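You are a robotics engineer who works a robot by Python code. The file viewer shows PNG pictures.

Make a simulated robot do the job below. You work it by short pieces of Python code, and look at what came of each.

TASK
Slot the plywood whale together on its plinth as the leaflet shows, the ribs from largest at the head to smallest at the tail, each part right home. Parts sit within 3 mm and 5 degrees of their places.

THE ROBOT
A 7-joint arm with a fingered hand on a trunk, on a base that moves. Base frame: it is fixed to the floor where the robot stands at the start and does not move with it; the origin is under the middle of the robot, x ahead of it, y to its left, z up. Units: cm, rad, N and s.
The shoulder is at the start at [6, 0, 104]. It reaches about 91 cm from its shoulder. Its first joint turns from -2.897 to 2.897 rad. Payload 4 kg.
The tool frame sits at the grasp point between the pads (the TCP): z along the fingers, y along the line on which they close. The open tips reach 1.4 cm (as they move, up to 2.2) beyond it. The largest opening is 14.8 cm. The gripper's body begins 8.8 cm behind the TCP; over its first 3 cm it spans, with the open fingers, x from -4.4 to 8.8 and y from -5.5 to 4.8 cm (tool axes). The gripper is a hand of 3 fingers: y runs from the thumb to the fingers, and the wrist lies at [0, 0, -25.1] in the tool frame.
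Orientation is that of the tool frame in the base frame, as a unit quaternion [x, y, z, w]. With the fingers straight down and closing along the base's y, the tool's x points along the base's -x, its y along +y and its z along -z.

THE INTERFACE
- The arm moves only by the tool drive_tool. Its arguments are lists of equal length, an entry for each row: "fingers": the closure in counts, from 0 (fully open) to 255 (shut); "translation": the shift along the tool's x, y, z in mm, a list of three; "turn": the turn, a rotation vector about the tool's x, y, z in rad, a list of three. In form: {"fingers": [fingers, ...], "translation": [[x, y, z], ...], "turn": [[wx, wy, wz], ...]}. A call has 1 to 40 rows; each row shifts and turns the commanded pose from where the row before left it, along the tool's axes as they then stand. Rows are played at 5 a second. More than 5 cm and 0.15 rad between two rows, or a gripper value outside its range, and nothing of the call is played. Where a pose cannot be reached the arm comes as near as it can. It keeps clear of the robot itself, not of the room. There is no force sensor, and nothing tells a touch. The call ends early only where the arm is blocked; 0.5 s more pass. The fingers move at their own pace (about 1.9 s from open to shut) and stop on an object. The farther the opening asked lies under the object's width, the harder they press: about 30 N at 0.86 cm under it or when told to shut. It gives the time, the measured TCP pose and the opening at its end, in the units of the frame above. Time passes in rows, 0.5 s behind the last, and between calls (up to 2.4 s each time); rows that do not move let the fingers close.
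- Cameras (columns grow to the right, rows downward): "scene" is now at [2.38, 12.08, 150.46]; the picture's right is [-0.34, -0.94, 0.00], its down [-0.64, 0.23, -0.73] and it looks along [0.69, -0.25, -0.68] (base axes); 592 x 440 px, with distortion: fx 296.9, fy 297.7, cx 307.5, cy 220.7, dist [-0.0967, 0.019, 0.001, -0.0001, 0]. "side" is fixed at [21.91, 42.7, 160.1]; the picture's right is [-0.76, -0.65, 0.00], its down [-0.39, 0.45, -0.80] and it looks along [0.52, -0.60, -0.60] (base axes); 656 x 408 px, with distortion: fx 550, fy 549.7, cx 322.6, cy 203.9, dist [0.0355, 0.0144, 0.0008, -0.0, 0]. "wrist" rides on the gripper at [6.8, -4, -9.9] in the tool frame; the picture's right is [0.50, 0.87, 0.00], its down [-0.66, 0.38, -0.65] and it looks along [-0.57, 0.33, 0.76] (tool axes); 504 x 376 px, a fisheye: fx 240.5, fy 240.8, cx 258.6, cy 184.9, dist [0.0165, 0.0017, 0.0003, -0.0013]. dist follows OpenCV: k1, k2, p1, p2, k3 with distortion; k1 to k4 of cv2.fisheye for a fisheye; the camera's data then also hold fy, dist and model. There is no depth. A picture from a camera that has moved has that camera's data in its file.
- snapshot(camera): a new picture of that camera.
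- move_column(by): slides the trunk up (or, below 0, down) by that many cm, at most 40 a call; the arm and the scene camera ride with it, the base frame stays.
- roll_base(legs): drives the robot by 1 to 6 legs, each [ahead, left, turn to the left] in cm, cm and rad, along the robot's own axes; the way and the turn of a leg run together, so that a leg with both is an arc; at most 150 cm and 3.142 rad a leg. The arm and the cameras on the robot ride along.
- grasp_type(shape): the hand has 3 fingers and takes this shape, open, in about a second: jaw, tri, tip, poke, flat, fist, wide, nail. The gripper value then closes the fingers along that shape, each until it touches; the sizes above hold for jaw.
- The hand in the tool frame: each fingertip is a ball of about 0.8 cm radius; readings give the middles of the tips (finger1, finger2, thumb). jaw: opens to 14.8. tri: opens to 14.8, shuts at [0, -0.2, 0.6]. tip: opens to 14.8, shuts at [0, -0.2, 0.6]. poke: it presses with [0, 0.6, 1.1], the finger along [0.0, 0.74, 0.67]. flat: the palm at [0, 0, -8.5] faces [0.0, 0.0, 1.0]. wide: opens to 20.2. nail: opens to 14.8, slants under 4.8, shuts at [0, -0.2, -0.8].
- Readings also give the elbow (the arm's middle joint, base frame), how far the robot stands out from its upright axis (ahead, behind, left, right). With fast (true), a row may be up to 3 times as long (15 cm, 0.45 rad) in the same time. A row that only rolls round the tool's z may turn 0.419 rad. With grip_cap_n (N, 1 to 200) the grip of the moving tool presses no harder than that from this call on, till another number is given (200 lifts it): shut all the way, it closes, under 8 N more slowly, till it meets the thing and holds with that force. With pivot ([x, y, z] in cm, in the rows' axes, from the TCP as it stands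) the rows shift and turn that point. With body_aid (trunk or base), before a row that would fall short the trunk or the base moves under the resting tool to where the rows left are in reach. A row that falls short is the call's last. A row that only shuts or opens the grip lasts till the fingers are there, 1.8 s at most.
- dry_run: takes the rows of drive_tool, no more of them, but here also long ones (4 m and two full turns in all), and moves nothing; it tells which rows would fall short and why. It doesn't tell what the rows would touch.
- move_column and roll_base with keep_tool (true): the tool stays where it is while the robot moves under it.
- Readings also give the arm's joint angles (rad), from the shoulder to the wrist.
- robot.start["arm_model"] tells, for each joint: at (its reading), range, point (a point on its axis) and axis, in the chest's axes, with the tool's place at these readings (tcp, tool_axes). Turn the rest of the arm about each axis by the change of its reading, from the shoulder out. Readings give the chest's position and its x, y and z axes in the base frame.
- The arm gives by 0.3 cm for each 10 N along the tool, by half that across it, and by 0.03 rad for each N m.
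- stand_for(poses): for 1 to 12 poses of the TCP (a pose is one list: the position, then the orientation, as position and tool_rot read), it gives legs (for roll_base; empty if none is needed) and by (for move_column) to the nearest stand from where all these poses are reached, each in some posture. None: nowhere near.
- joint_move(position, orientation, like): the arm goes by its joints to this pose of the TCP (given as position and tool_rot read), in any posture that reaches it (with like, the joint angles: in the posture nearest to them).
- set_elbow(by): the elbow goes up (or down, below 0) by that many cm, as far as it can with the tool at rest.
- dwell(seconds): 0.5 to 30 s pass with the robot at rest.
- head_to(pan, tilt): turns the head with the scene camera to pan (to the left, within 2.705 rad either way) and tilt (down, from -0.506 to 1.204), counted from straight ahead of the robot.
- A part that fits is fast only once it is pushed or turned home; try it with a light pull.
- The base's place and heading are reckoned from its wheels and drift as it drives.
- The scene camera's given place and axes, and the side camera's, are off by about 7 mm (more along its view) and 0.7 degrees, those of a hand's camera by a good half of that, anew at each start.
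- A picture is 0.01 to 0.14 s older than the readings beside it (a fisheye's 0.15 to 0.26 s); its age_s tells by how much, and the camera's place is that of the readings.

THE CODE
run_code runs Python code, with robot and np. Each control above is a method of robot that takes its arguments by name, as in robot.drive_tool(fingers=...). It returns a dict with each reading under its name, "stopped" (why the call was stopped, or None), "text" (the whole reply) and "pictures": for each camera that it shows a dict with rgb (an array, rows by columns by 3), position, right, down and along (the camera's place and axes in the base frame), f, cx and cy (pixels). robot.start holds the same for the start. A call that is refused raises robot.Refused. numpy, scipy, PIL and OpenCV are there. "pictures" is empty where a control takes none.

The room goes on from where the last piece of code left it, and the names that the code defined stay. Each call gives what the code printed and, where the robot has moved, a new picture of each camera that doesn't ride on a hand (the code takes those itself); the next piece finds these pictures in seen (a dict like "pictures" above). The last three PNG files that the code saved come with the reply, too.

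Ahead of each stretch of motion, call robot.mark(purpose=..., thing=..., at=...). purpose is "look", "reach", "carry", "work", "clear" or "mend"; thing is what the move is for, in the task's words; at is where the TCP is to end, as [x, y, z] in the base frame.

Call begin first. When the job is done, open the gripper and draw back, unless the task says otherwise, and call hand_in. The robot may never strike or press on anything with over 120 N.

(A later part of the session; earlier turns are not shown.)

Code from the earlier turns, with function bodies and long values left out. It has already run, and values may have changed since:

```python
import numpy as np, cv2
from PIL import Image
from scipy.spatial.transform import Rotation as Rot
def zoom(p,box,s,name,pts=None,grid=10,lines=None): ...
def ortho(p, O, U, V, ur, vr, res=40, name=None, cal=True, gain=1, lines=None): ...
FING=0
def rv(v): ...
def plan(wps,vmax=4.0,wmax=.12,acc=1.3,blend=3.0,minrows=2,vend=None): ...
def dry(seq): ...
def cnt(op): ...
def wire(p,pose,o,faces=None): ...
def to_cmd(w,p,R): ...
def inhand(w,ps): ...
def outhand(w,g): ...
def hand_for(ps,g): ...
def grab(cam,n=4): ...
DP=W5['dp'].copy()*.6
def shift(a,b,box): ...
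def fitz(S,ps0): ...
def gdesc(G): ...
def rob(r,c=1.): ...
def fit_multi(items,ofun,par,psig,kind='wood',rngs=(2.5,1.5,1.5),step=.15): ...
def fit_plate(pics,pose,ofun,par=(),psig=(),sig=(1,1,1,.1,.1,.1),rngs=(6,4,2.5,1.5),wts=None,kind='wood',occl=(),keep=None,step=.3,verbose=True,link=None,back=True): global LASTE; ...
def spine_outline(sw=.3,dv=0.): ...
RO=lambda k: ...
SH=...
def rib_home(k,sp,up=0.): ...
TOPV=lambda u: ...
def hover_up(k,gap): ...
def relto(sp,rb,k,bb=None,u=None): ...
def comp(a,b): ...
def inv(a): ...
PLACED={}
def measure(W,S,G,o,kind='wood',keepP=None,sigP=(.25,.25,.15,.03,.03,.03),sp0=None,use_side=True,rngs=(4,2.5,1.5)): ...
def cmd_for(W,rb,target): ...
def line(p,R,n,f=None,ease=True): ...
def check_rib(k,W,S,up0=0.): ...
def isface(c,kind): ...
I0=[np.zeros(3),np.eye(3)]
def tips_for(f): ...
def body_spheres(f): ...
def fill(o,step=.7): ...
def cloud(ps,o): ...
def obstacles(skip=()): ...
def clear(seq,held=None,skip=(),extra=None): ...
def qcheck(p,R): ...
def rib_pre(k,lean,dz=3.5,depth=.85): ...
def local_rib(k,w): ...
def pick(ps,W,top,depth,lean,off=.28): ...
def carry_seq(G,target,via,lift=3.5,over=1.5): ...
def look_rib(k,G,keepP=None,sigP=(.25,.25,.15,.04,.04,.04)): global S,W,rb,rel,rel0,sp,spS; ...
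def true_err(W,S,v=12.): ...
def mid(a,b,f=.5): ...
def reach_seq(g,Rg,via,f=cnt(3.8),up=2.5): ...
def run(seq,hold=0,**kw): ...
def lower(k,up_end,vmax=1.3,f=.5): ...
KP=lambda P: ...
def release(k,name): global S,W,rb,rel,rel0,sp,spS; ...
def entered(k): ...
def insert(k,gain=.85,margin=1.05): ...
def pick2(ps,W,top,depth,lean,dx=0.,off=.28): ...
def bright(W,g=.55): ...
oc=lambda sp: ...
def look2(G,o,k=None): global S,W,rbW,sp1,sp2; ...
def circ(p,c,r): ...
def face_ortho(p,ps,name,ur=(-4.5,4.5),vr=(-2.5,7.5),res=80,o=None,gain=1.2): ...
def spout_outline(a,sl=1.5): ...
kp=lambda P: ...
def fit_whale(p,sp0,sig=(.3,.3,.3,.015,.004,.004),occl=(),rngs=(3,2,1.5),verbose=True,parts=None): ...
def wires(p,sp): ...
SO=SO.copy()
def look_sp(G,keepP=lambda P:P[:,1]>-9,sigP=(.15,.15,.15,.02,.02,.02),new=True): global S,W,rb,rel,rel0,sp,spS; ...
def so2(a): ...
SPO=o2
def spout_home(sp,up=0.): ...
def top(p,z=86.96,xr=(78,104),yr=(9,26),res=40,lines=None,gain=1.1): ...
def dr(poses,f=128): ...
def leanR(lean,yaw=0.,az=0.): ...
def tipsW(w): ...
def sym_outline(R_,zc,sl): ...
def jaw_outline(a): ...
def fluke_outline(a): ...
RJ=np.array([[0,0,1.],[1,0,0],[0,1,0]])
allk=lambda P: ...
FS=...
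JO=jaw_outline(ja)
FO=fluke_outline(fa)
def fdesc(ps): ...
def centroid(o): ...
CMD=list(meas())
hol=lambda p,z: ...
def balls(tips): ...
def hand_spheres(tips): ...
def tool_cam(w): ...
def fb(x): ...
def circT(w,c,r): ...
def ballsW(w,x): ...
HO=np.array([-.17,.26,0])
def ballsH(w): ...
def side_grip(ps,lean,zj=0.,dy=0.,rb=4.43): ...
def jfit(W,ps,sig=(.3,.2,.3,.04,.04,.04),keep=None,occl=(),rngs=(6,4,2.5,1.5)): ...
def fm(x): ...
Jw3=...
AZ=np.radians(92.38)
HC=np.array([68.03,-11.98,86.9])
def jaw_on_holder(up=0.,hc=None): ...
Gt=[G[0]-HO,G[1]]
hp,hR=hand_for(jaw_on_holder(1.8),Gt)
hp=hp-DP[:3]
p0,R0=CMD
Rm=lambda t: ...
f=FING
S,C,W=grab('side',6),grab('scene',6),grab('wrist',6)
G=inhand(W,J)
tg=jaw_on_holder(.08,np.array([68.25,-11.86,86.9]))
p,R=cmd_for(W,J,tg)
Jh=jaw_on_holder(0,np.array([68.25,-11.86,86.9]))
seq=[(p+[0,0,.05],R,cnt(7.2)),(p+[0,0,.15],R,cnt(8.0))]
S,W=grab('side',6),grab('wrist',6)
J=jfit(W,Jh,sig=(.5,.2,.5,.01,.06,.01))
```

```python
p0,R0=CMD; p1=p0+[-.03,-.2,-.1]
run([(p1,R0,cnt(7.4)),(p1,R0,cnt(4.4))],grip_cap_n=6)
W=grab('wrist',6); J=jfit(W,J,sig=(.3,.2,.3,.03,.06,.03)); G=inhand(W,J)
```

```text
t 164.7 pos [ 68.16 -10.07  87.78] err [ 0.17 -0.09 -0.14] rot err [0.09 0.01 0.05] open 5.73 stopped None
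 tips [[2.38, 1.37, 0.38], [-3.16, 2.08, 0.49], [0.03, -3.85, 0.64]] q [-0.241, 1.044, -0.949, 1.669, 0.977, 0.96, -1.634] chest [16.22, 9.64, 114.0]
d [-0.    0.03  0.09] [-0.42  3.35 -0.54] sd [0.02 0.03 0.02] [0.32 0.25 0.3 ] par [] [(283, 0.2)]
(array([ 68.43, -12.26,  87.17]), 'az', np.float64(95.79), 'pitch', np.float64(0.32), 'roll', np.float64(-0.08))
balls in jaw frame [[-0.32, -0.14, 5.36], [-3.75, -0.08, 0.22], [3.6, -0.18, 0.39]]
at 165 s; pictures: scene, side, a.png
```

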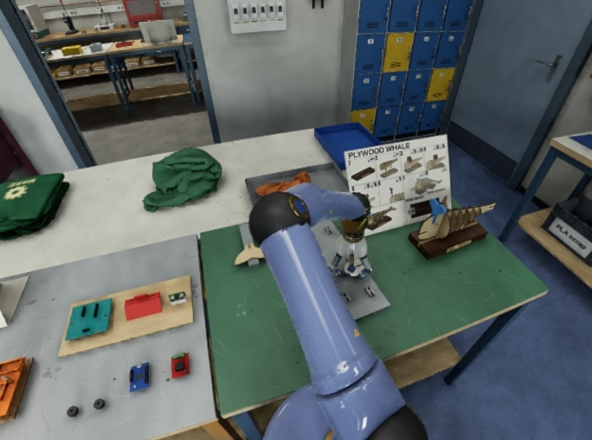

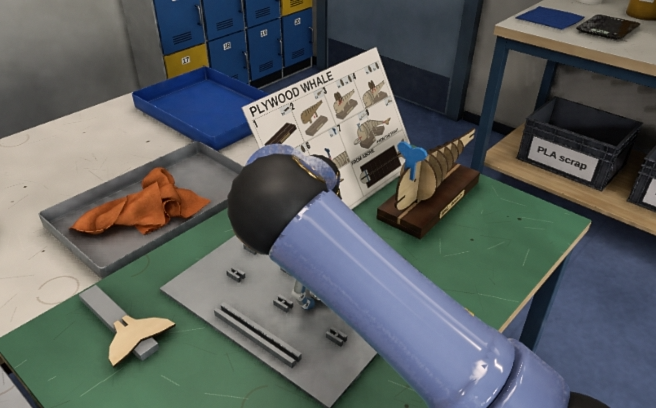

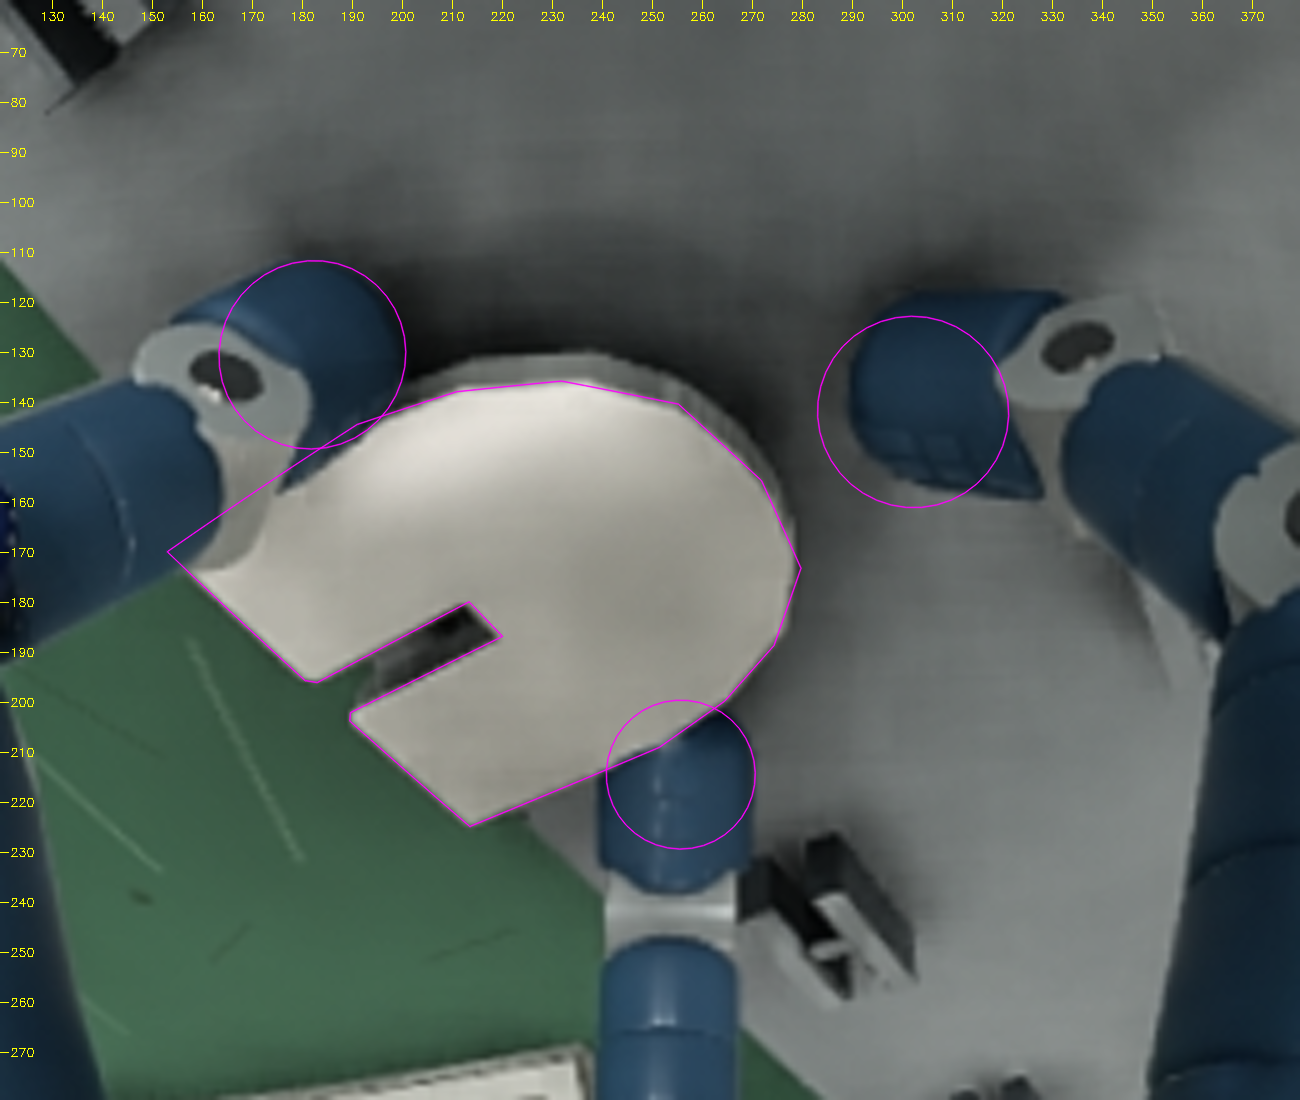

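```python
RJH=np.array([[0,0,-1.],[-1,0,0],[0,1,0]])
def jaw_home(sp,short=0.): return [sp[0]+sp[1]@[-3.8-short,0,7.0],sp[1]@RJH]
SHW=[SH[0]+[.15,-.4,0],rv([0,0,np.radians(-87.65)])]
p,R=cmd_for(W,J,jaw_home(SHW,6.9)); p0,R0=CMD; f=FING; print(p)
seq=plan([(p0+[0,0,3.2],R0,f,2),(p+[0,7,0.1],R,f,5),(p,R,f)],vmax=3.2,acc=.9)
dry(seq); clear(seq,(G,JO)); print(qcheck(p+[0,-5.3,0],R))
robot.mark(purpose='carry',thing='jaw',at=(p+[0.2,-5.3,0]).tolist())
run(seq,hold=2)
S,C,W=grab('side',8),grab('scene',8),grab('wrist',8)
J=jfit(W,outhand(W,G),sig=(.1,.1,.1,.03,.03,.03),rngs=(3,2,1.5)); G=inhand(W,J)
sp=fit_whale(W,SHW,occl=[(J,JO)],rngs=(6,4,2.5,1.5))
zoom(W,(0,60,330,330),4,'b.png',lines=wires(W,sp)+wire(W,J,JO))
```

```text
[ 68.86 -28.42  94.11]
11 rows: every row is in reach
fingertips at the last pose, as now bent (base frame): [[68.9, -25.7, 93.6], [72.2, -30.2, 93.6], [65.5, -30.3, 93.6]]
clearance (cm,row): {'spine': (0.3, 10), 'placedspout': (4.7, 10)} lowest z 86.1
(array([ 0.4 ,  1.25, -0.98,  0.83,  0.91,  1.36, -1.58]), np.float64(0.0))
t 167.6 pos [ 68.91 -28.48  93.89] err [ 0.05 -0.06 -0.22] rot err [-0.16 -0.2  -0.36] open 5.7 stopped None
 tips [[2.25, 1.32, 0.39], [-3.37, 1.96, 0.61], [0.03, -3.85, 0.64]] q [0.232, 1.141, -0.967, 1.11, 0.873, 1.253, -1.604] chest [16.07, 9.62, 113.69]
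d [-0.05 -0.03 -0.11] [-0.03 -2.42  0.8 ] sd [0.02 0.03 0.02] [0.31 0.26 0.3 ] par [] [(272, 0.17)]
(array([ 69.16, -30.83,  93.3 ]), 'az', np.float64(89.57), 'pitch', np.float64(-0.22), 'roll', np.float64(0.54))
balls in jaw frame [[-0.06, -0.11, 5.34], [-3.67, -0.11, 0.22], [3.67, -0.19, 0.35]]
([69.53, -41.41, 86.43], 'ypr', [-87.92, -0.21, -0.2]) sd [0.09 0.03 0.05] [0.22 0.14 0.1 ] [(152, 0.2), (2, 0.63), (6, 0.12), (9, 0.12)]
at 168 s; pictures: scene, side, a.png, b.png
```

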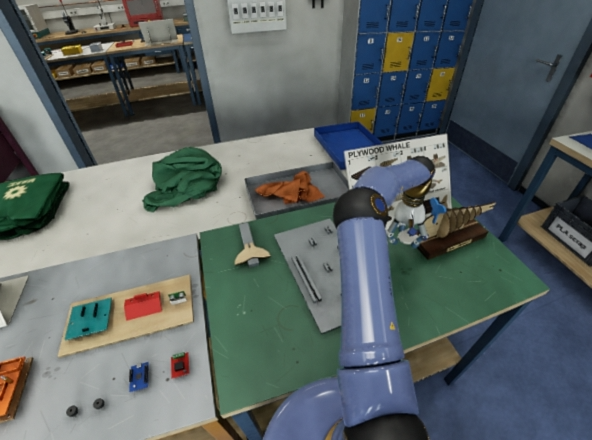

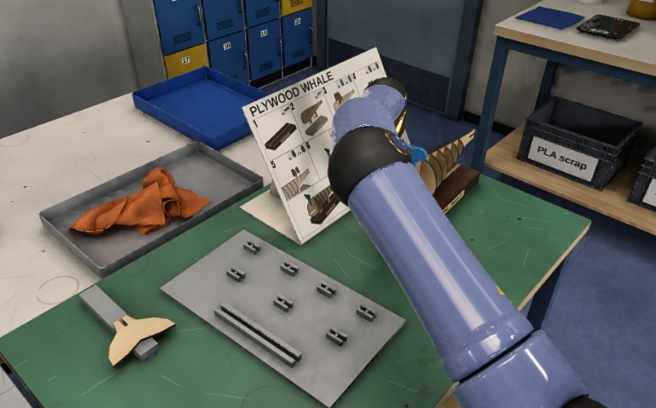

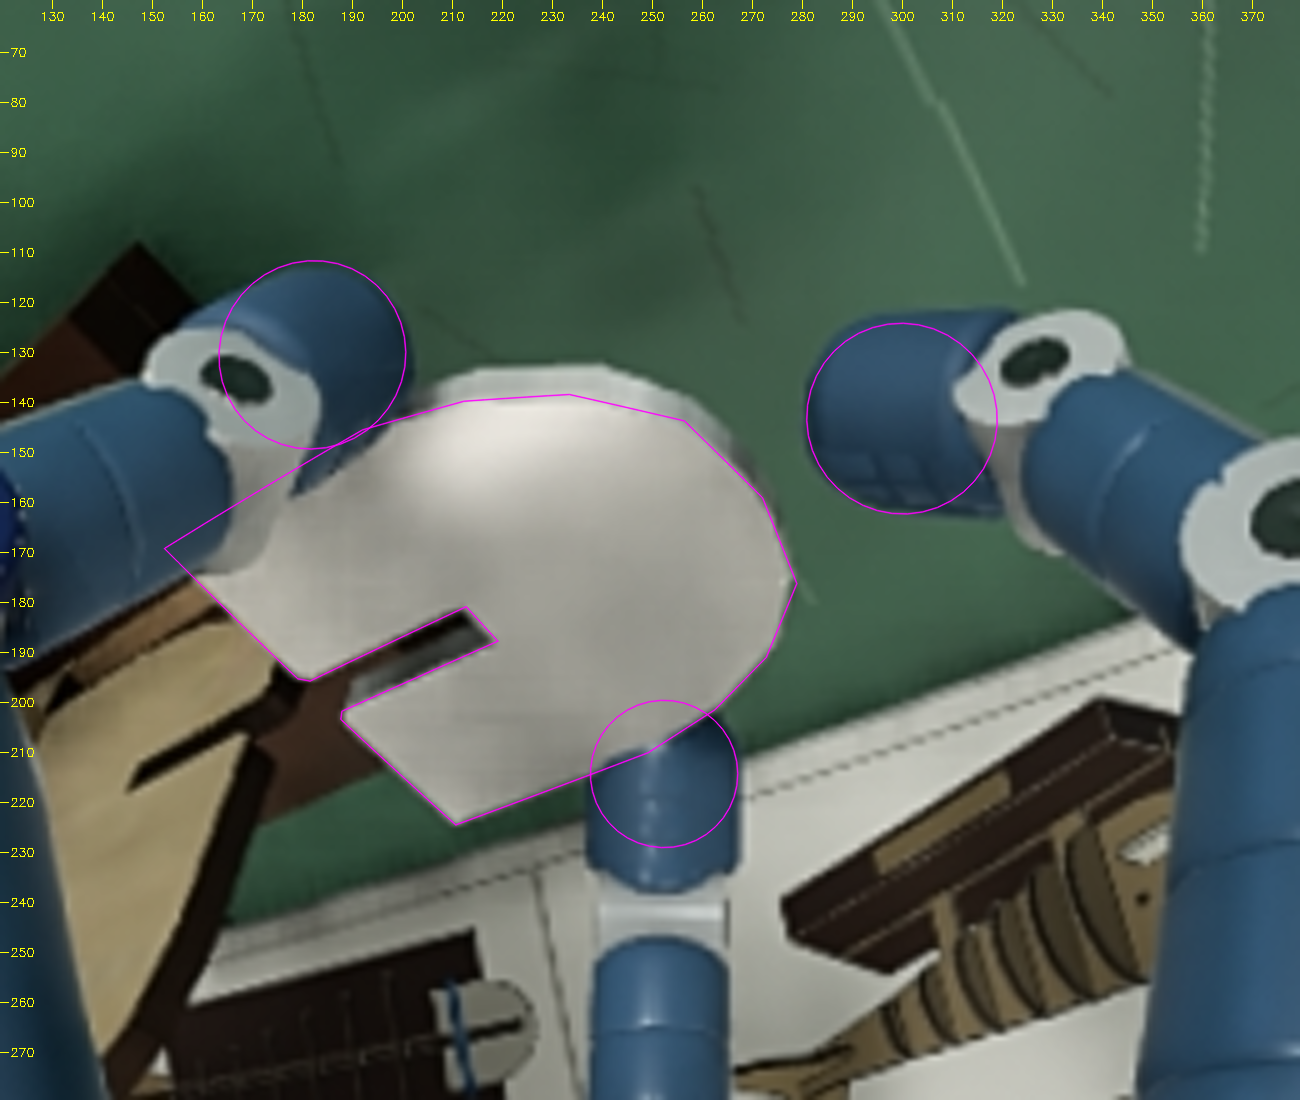

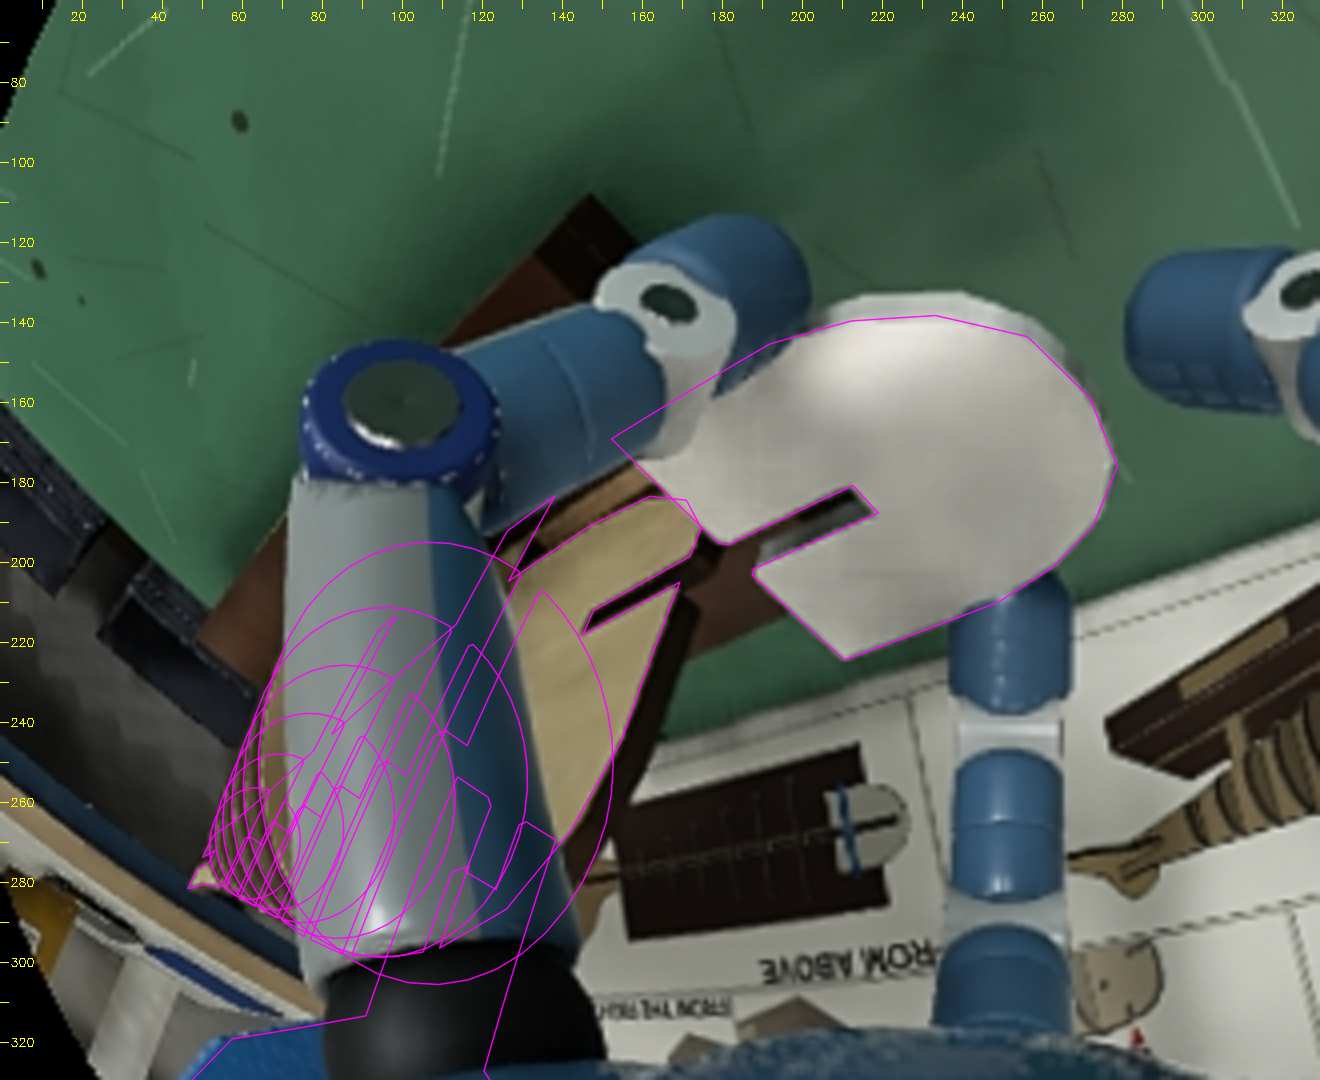

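```python
def jrel(sp,J):
    r_=comp(inv(sp),J); m=r_[0]+r_[1]@[0,0,-2.69]
    print('short',round(-3.8-r_[0][0],2),'slot end n,v',(r_[0]-[0,0,7])[1:].round(2),'mouth n,v',(m-[0,0,7])[1:].round(2),'rot(u,n,v)',np.degrees(Rot.from_matrix(r_[1]@RJH.T).as_rotvec()).round(2)); return r_
rel0=jrel(sp,J)
headp=[(I0,SO,'wood',lambda P:(P[:,1]>2.2)&(P[:,0]<0)),(PLACED['spout'][0],SPO,'blue',lambda P:P[:,1]>99)]
for zs in (.03,.3):
    s_=fit_whale(W,SHW,sig=(.3,.3,zs,.004,.003,.003),occl=[(J,JO)],rngs=(3,2,1.5,1.5),parts=headp[:1]); jrel(s_,J)
spC=fit_whale(C,[SH[0]+[.15,-.45,0],SH[1]],sig=(.3,.3,.02,.003,.003,.005),occl=[(J,JO)],rngs=(2,1.5))
zoom(bright(C,.8),(380,190,460,270),13,'a.png',lines=wire(C,comp(spC,rel0),JO)+wire(C,spC,SO))
zoom(bright(W,.7),(120,165,230,280),11,'b.png',lines=wire(W,sp,SO,faces=(1,-1))+wire(W,J,JO))
zoom(bright(W,.6),(120,165,230,280),11,'c.png')
```

```text
short 6.77 slot end n,v [-0.01 -0.09] mouth n,v [-0.13 -0.09] rot(u,n,v) [-0.36 -0.   -2.51]
([69.58, -41.39, 86.37], 'ypr', [-87.66, -0.04, -0.16]) sd [0.06 0.03 0.03] [0.17 0.16 0.16] [(100, 0.14)]
short 6.77 slot end n,v [-0.   -0.07] mouth n,v [-0.13 -0.06] rot(u,n,v) [-0.39 -0.17 -2.77]
([69.57, -41.37, 86.39], 'ypr', [-87.66, -0.05, -0.14]) sd [0.12 0.05 0.11] [0.19 0.16 0.16] [(99, 0.15)]
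short 6.75 slot end n,v [ 0.01 -0.09] mouth n,v [-0.12 -0.08] rot(u,n,v) [-0.41 -0.16 -2.77]
([69.6, -41.49, 86.37], 'ypr', [-87.52, -0.25, 0.2]) sd [0.04 0.05 0.02] [0.16 0.14 0.14] [(253, 0.15), (65, 0.27), (45, 0.23), (35, 0.26), (33, 0.2), (28, 0.21), (18, 0.35)]
at 168 s; pictures: a.png, b.png, c.png
```

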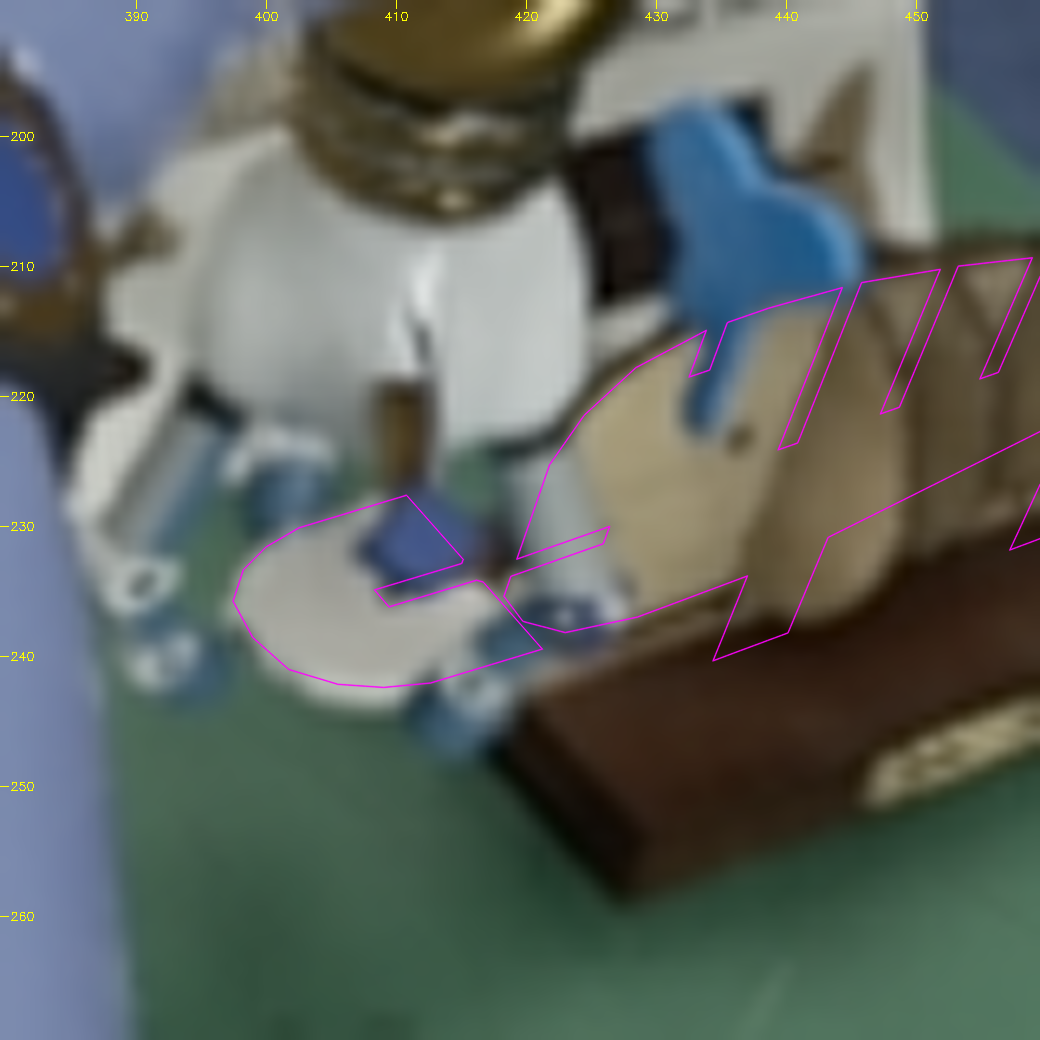

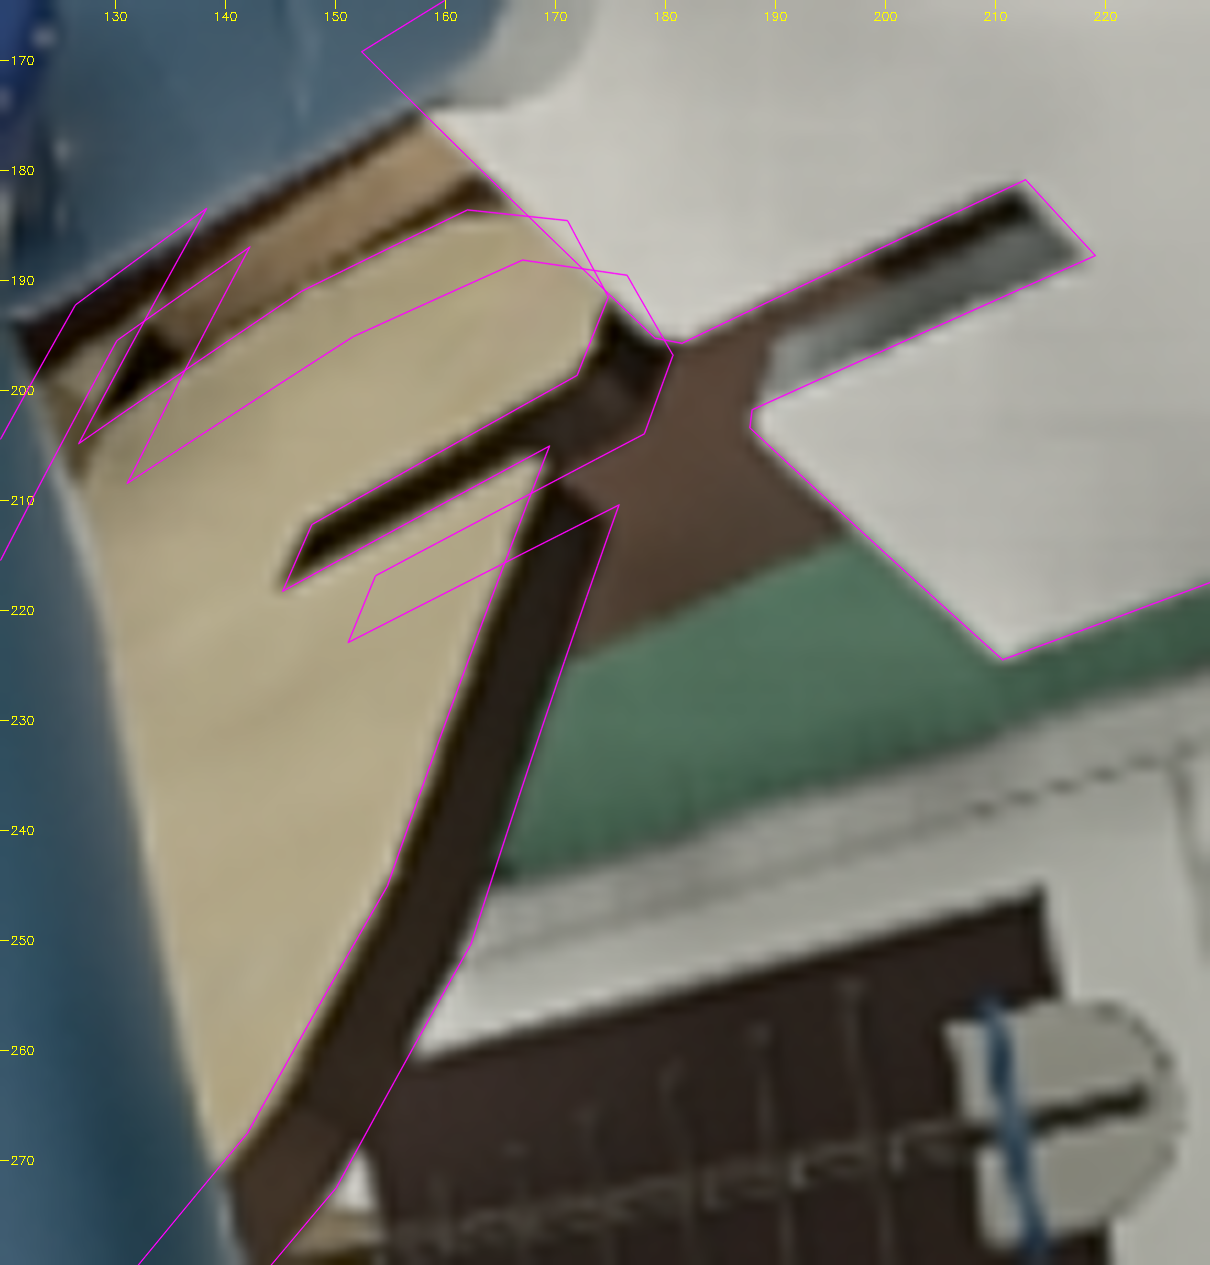

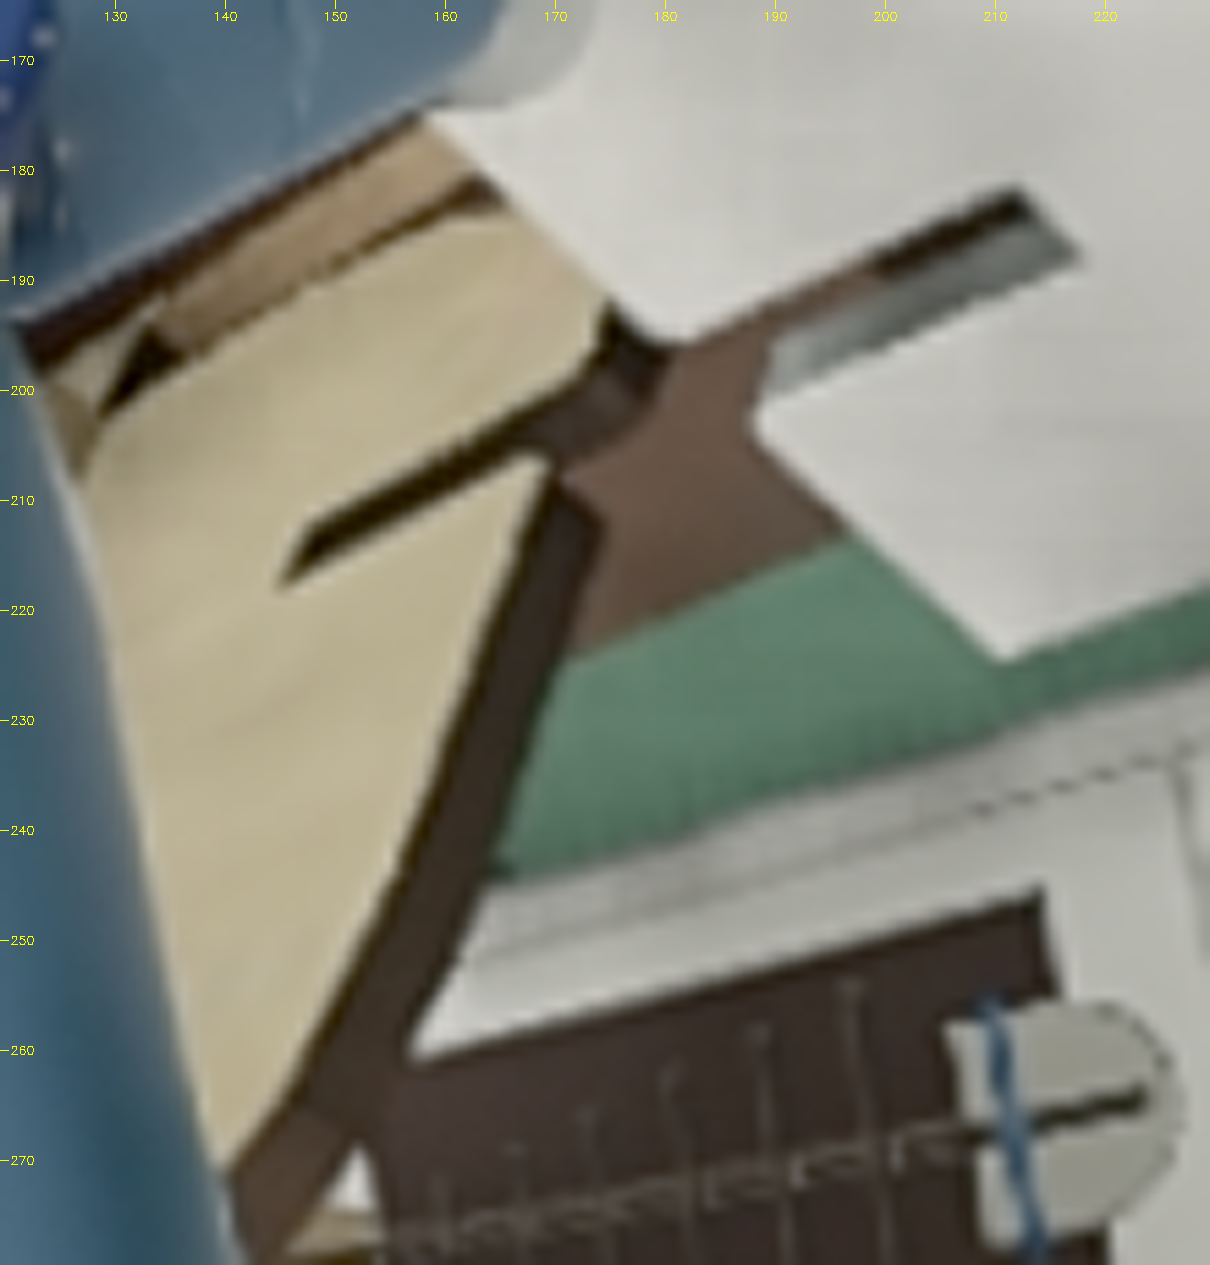

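```python
sp=mid(sp,s_,.7)
a=cmd_for(W,J,jaw_home(sp,6.1)); b=cmd_for(W,J,jaw_home(sp,3.35))
for c_ in (a,b): c_[0][:]+=[0,0,-.04]
seq=plan([(a[0],a[1],FING,.3),(b[0],b[1],FING)],vmax=.9,acc=.4); print(a[0]-CMD[0],b[0]-CMD[0],len(seq))
S_p,C_p=S,C
run(seq,hold=2)
def look_j(G):
    global S,C,W,J,sp,rel0
    S,C,W=grab('side',8),grab('scene',8),grab('wrist',8)
    J,_=fit_plate([W],outhand(W,G),lambda a:JO,sig=(.08,.08,.08,.02,.02,.02),rngs=(3,2,1.5),step=.1,kind='white',occl=[(sp,SO)]); print(fdesc(J))
    sp=fit_whale(W,sp,sig=(.2,.2,.12,.006,.005,.003),occl=[(J,JO)],rngs=(4,2.5,1.5,1.5),parts=headp[:1]); rel0=jrel(sp,J)
    print('scene shift of spout, ribs',shift(C_p,C,(437,200,450,215)),shift(C_p,C,(455,203,495,230)))
    zoom(bright(W,.7),(120,130,290,290),8,'b.png',lines=wire(W,sp,SO)+wire(W,J,JO))
    zoom(bright(C,.8),(390,180,470,260),13,'a.png',lines=wire(C,comp(spC,rel0),JO))
look_j(G)
```

```text
[-0.09 -0.67  0.05] [ 0.02 -3.42  0.06] 6
t 169.7 pos [ 68.84 -31.7   94.04] err [-0.03  0.13 -0.12] rot err [-0.1  -0.13 -0.12] open 5.7 stopped None
 tips [[2.25, 1.32, 0.39], [-3.37, 1.97, 0.57], [0.03, -3.85, 0.64]] q [0.335, 1.197, -0.969, 0.962, 0.892, 1.304, -1.648] chest [16.18, 9.57, 113.81]
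d [ 0.01 -0.01 -0.01] [-1.19 -0.38  0.08] sd [0.02 0.03 0.02] [0.35 0.38 0.32] par [] [(203, 0.23)]
(array([ 69.2 , -34.11,  93.37]), 'az', np.float64(92.07), 'pitch', np.float64(1.06), 'roll', np.float64(0.33))
([69.53, -41.3, 86.45], 'ypr', [-87.76, -0.16, -0.43]) sd [0.07 0.05 0.06] [0.25 0.26 0.17] [(65, 0.18)]
short 3.38 slot end n,v [-0.11 -0.06] mouth n,v [-0.11 -0.11] rot(u,n,v) [ 0.1   1.22 -0.16]
scene shift of spout, ribs (array([-0.12,  0.26]), 0.956) (array([-0.1 ,  0.24]), 0.981)
at 170 s; pictures: scene, side, b.png, a.png
```

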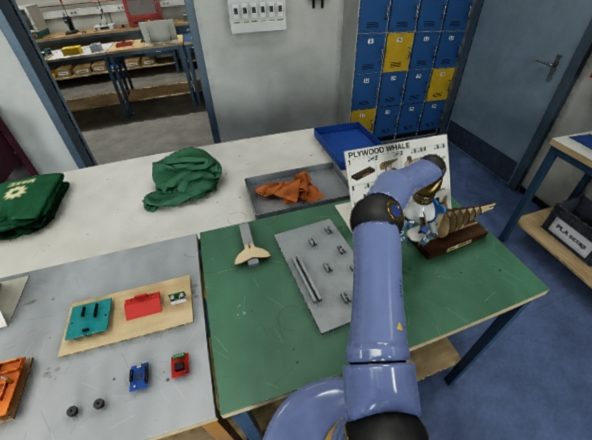

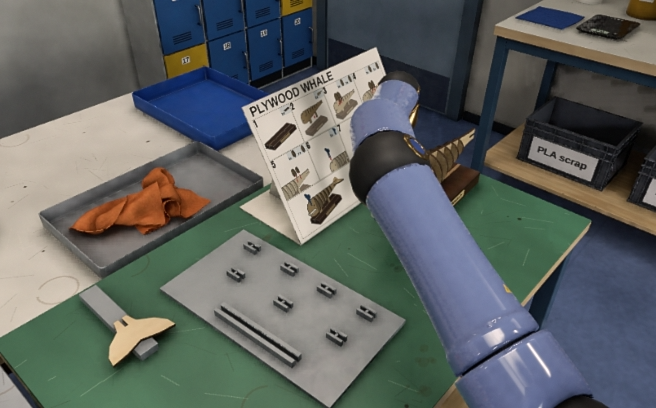

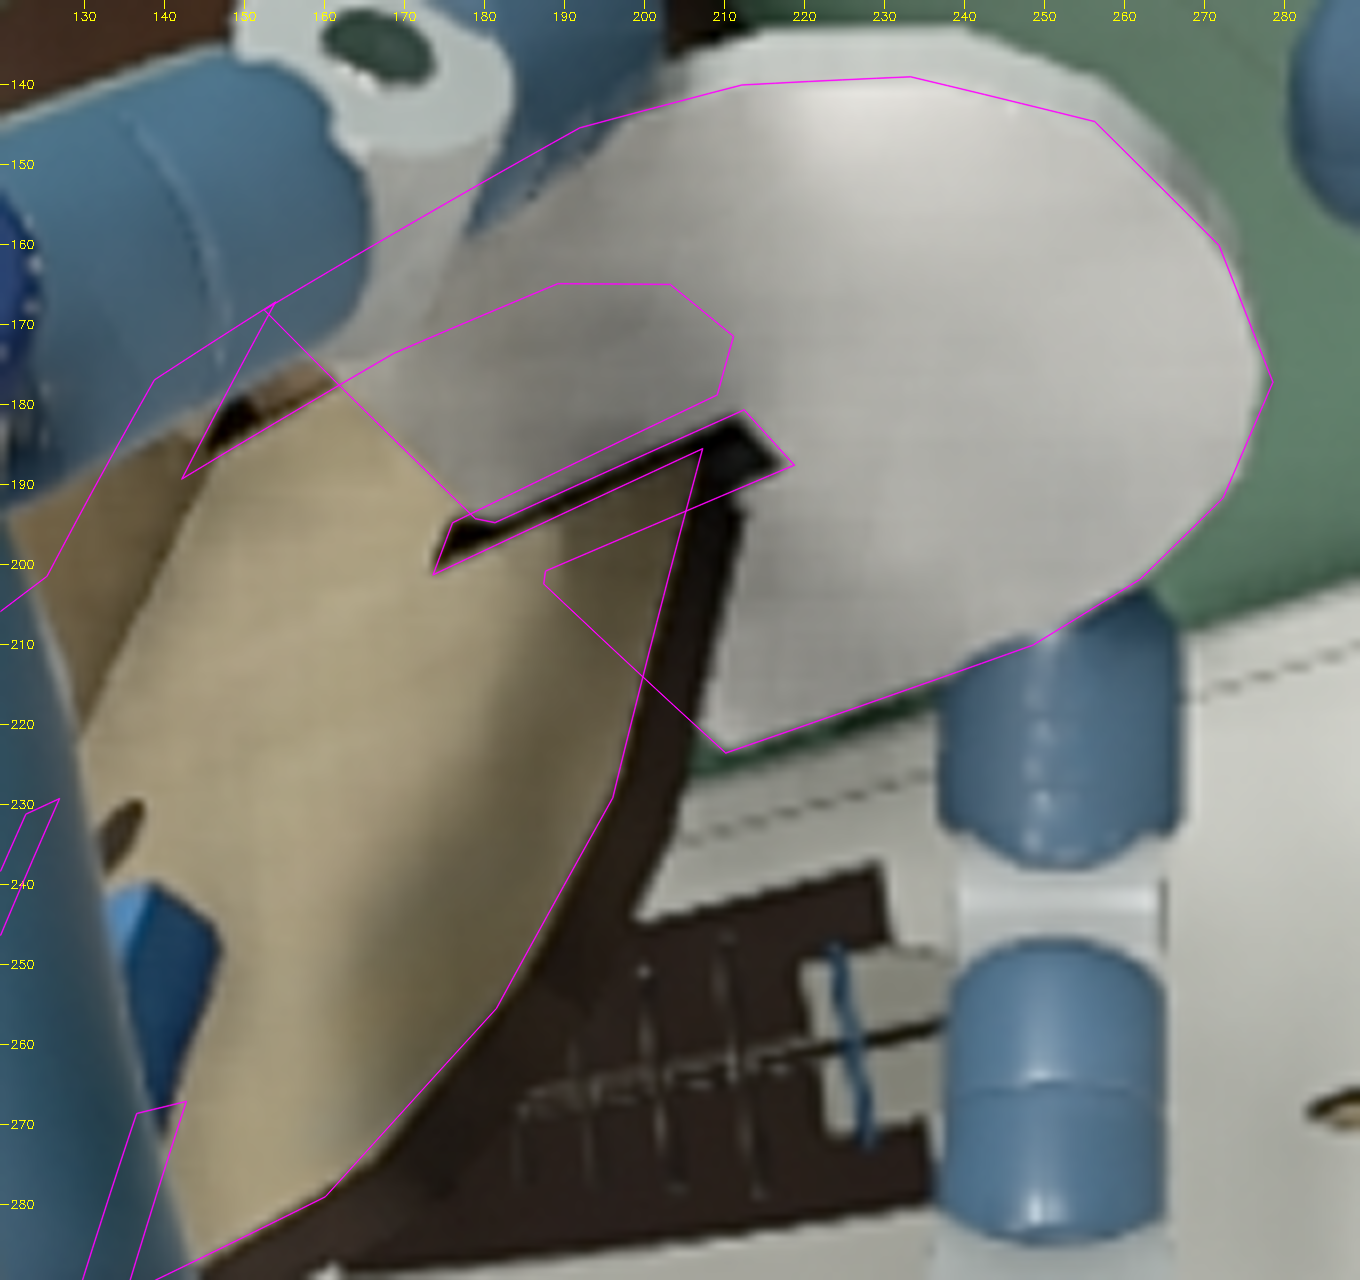

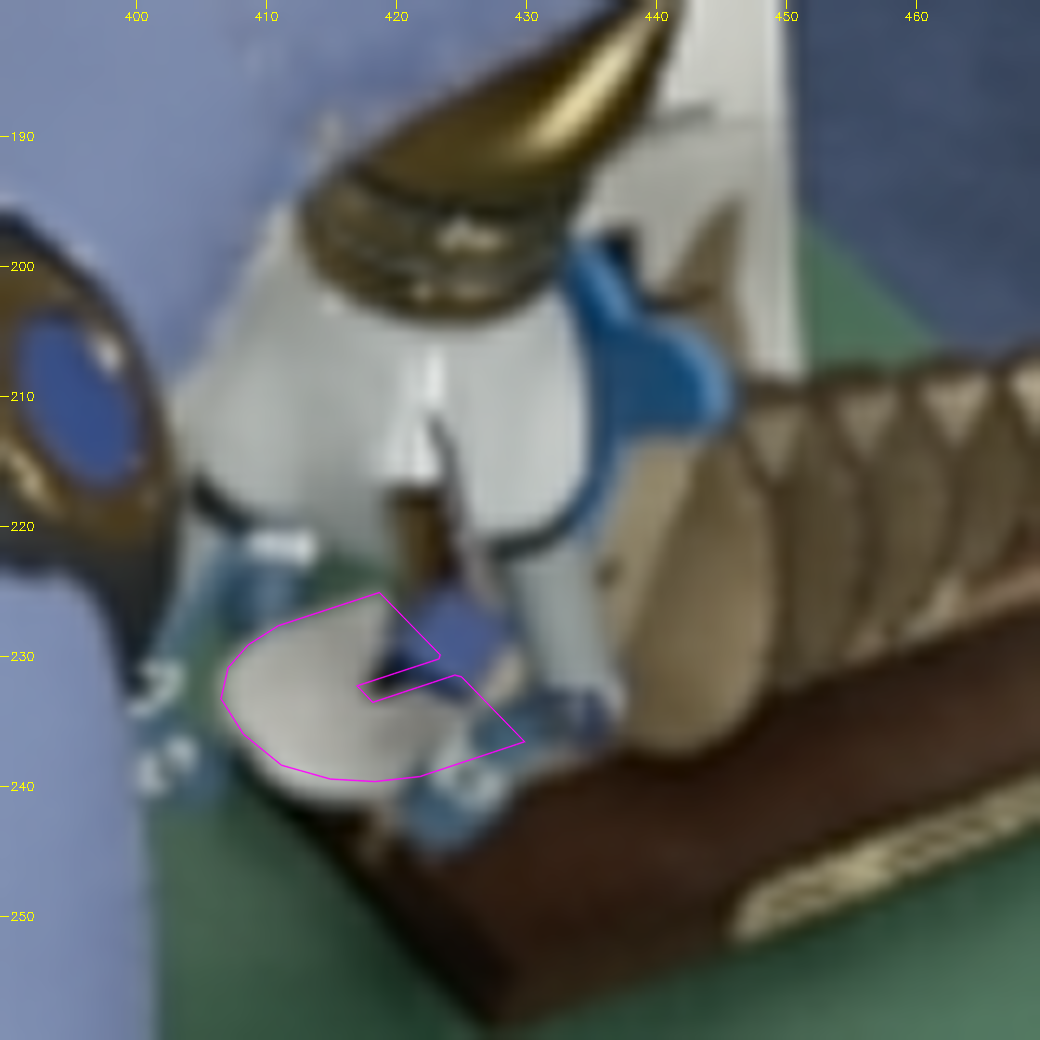

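```python
robot.mark(purpose='work',thing='jaw',at=(CMD[0]+[.15,-1.8,.08]).tolist())
p0,R0=CMD; ud=sp[1][:,0]*[1,1,0]; d=np.array([.08,0,.09]); C_p=C
seq=[(p0+d+ud*.15,R0,FING),(p0+d+ud*.45,R0,FING),(p0+d+ud*.8,R0,FING),(p0+d+ud*1.15,R0,FING)]
run(seq,hold=2); look_j(G)
```

```text
t 171.0 pos [ 68.93 -32.87  94.23] err [-0.07  0.11 -0.02] rot err [-0.1  -0.13 -0.12] open 5.7 stopped None
 tips [[2.25, 1.32, 0.39], [-3.37, 1.97, 0.57], [0.03, -3.85, 0.64]] q [0.379, 1.218, -0.962, 0.887, 0.887, 1.332, -1.632] chest [16.18, 9.57, 113.81]
d [-0.   -0.04 -0.01] [-0.31 -0.56 -0.06] sd [0.03 0.03 0.02] [0.44 0.62 0.37] par [] [(164, 0.24)]
(array([ 69.31, -35.26,  93.57]), 'az', np.float64(91.89), 'pitch', np.float64(0.18), 'roll', np.float64(0.18))
([69.63, -41.5, 86.51], 'ypr', [-87.76, 0.01, -0.31]) sd [0.07 0.05 0.07] [0.25 0.26 0.17] [(62, 0.28)]
short 2.45 slot end n,v [-0.11  0.06] mouth n,v [-0.12  0.05] rot(u,n,v) [ 0.13  0.18 -0.35]
scene shift of spout, ribs (array([ 0.85, -0.15]), 0.901) (array([0.29, 0.19]), 0.975)
at 171 s; pictures: scene, side, b.png, a.png
```

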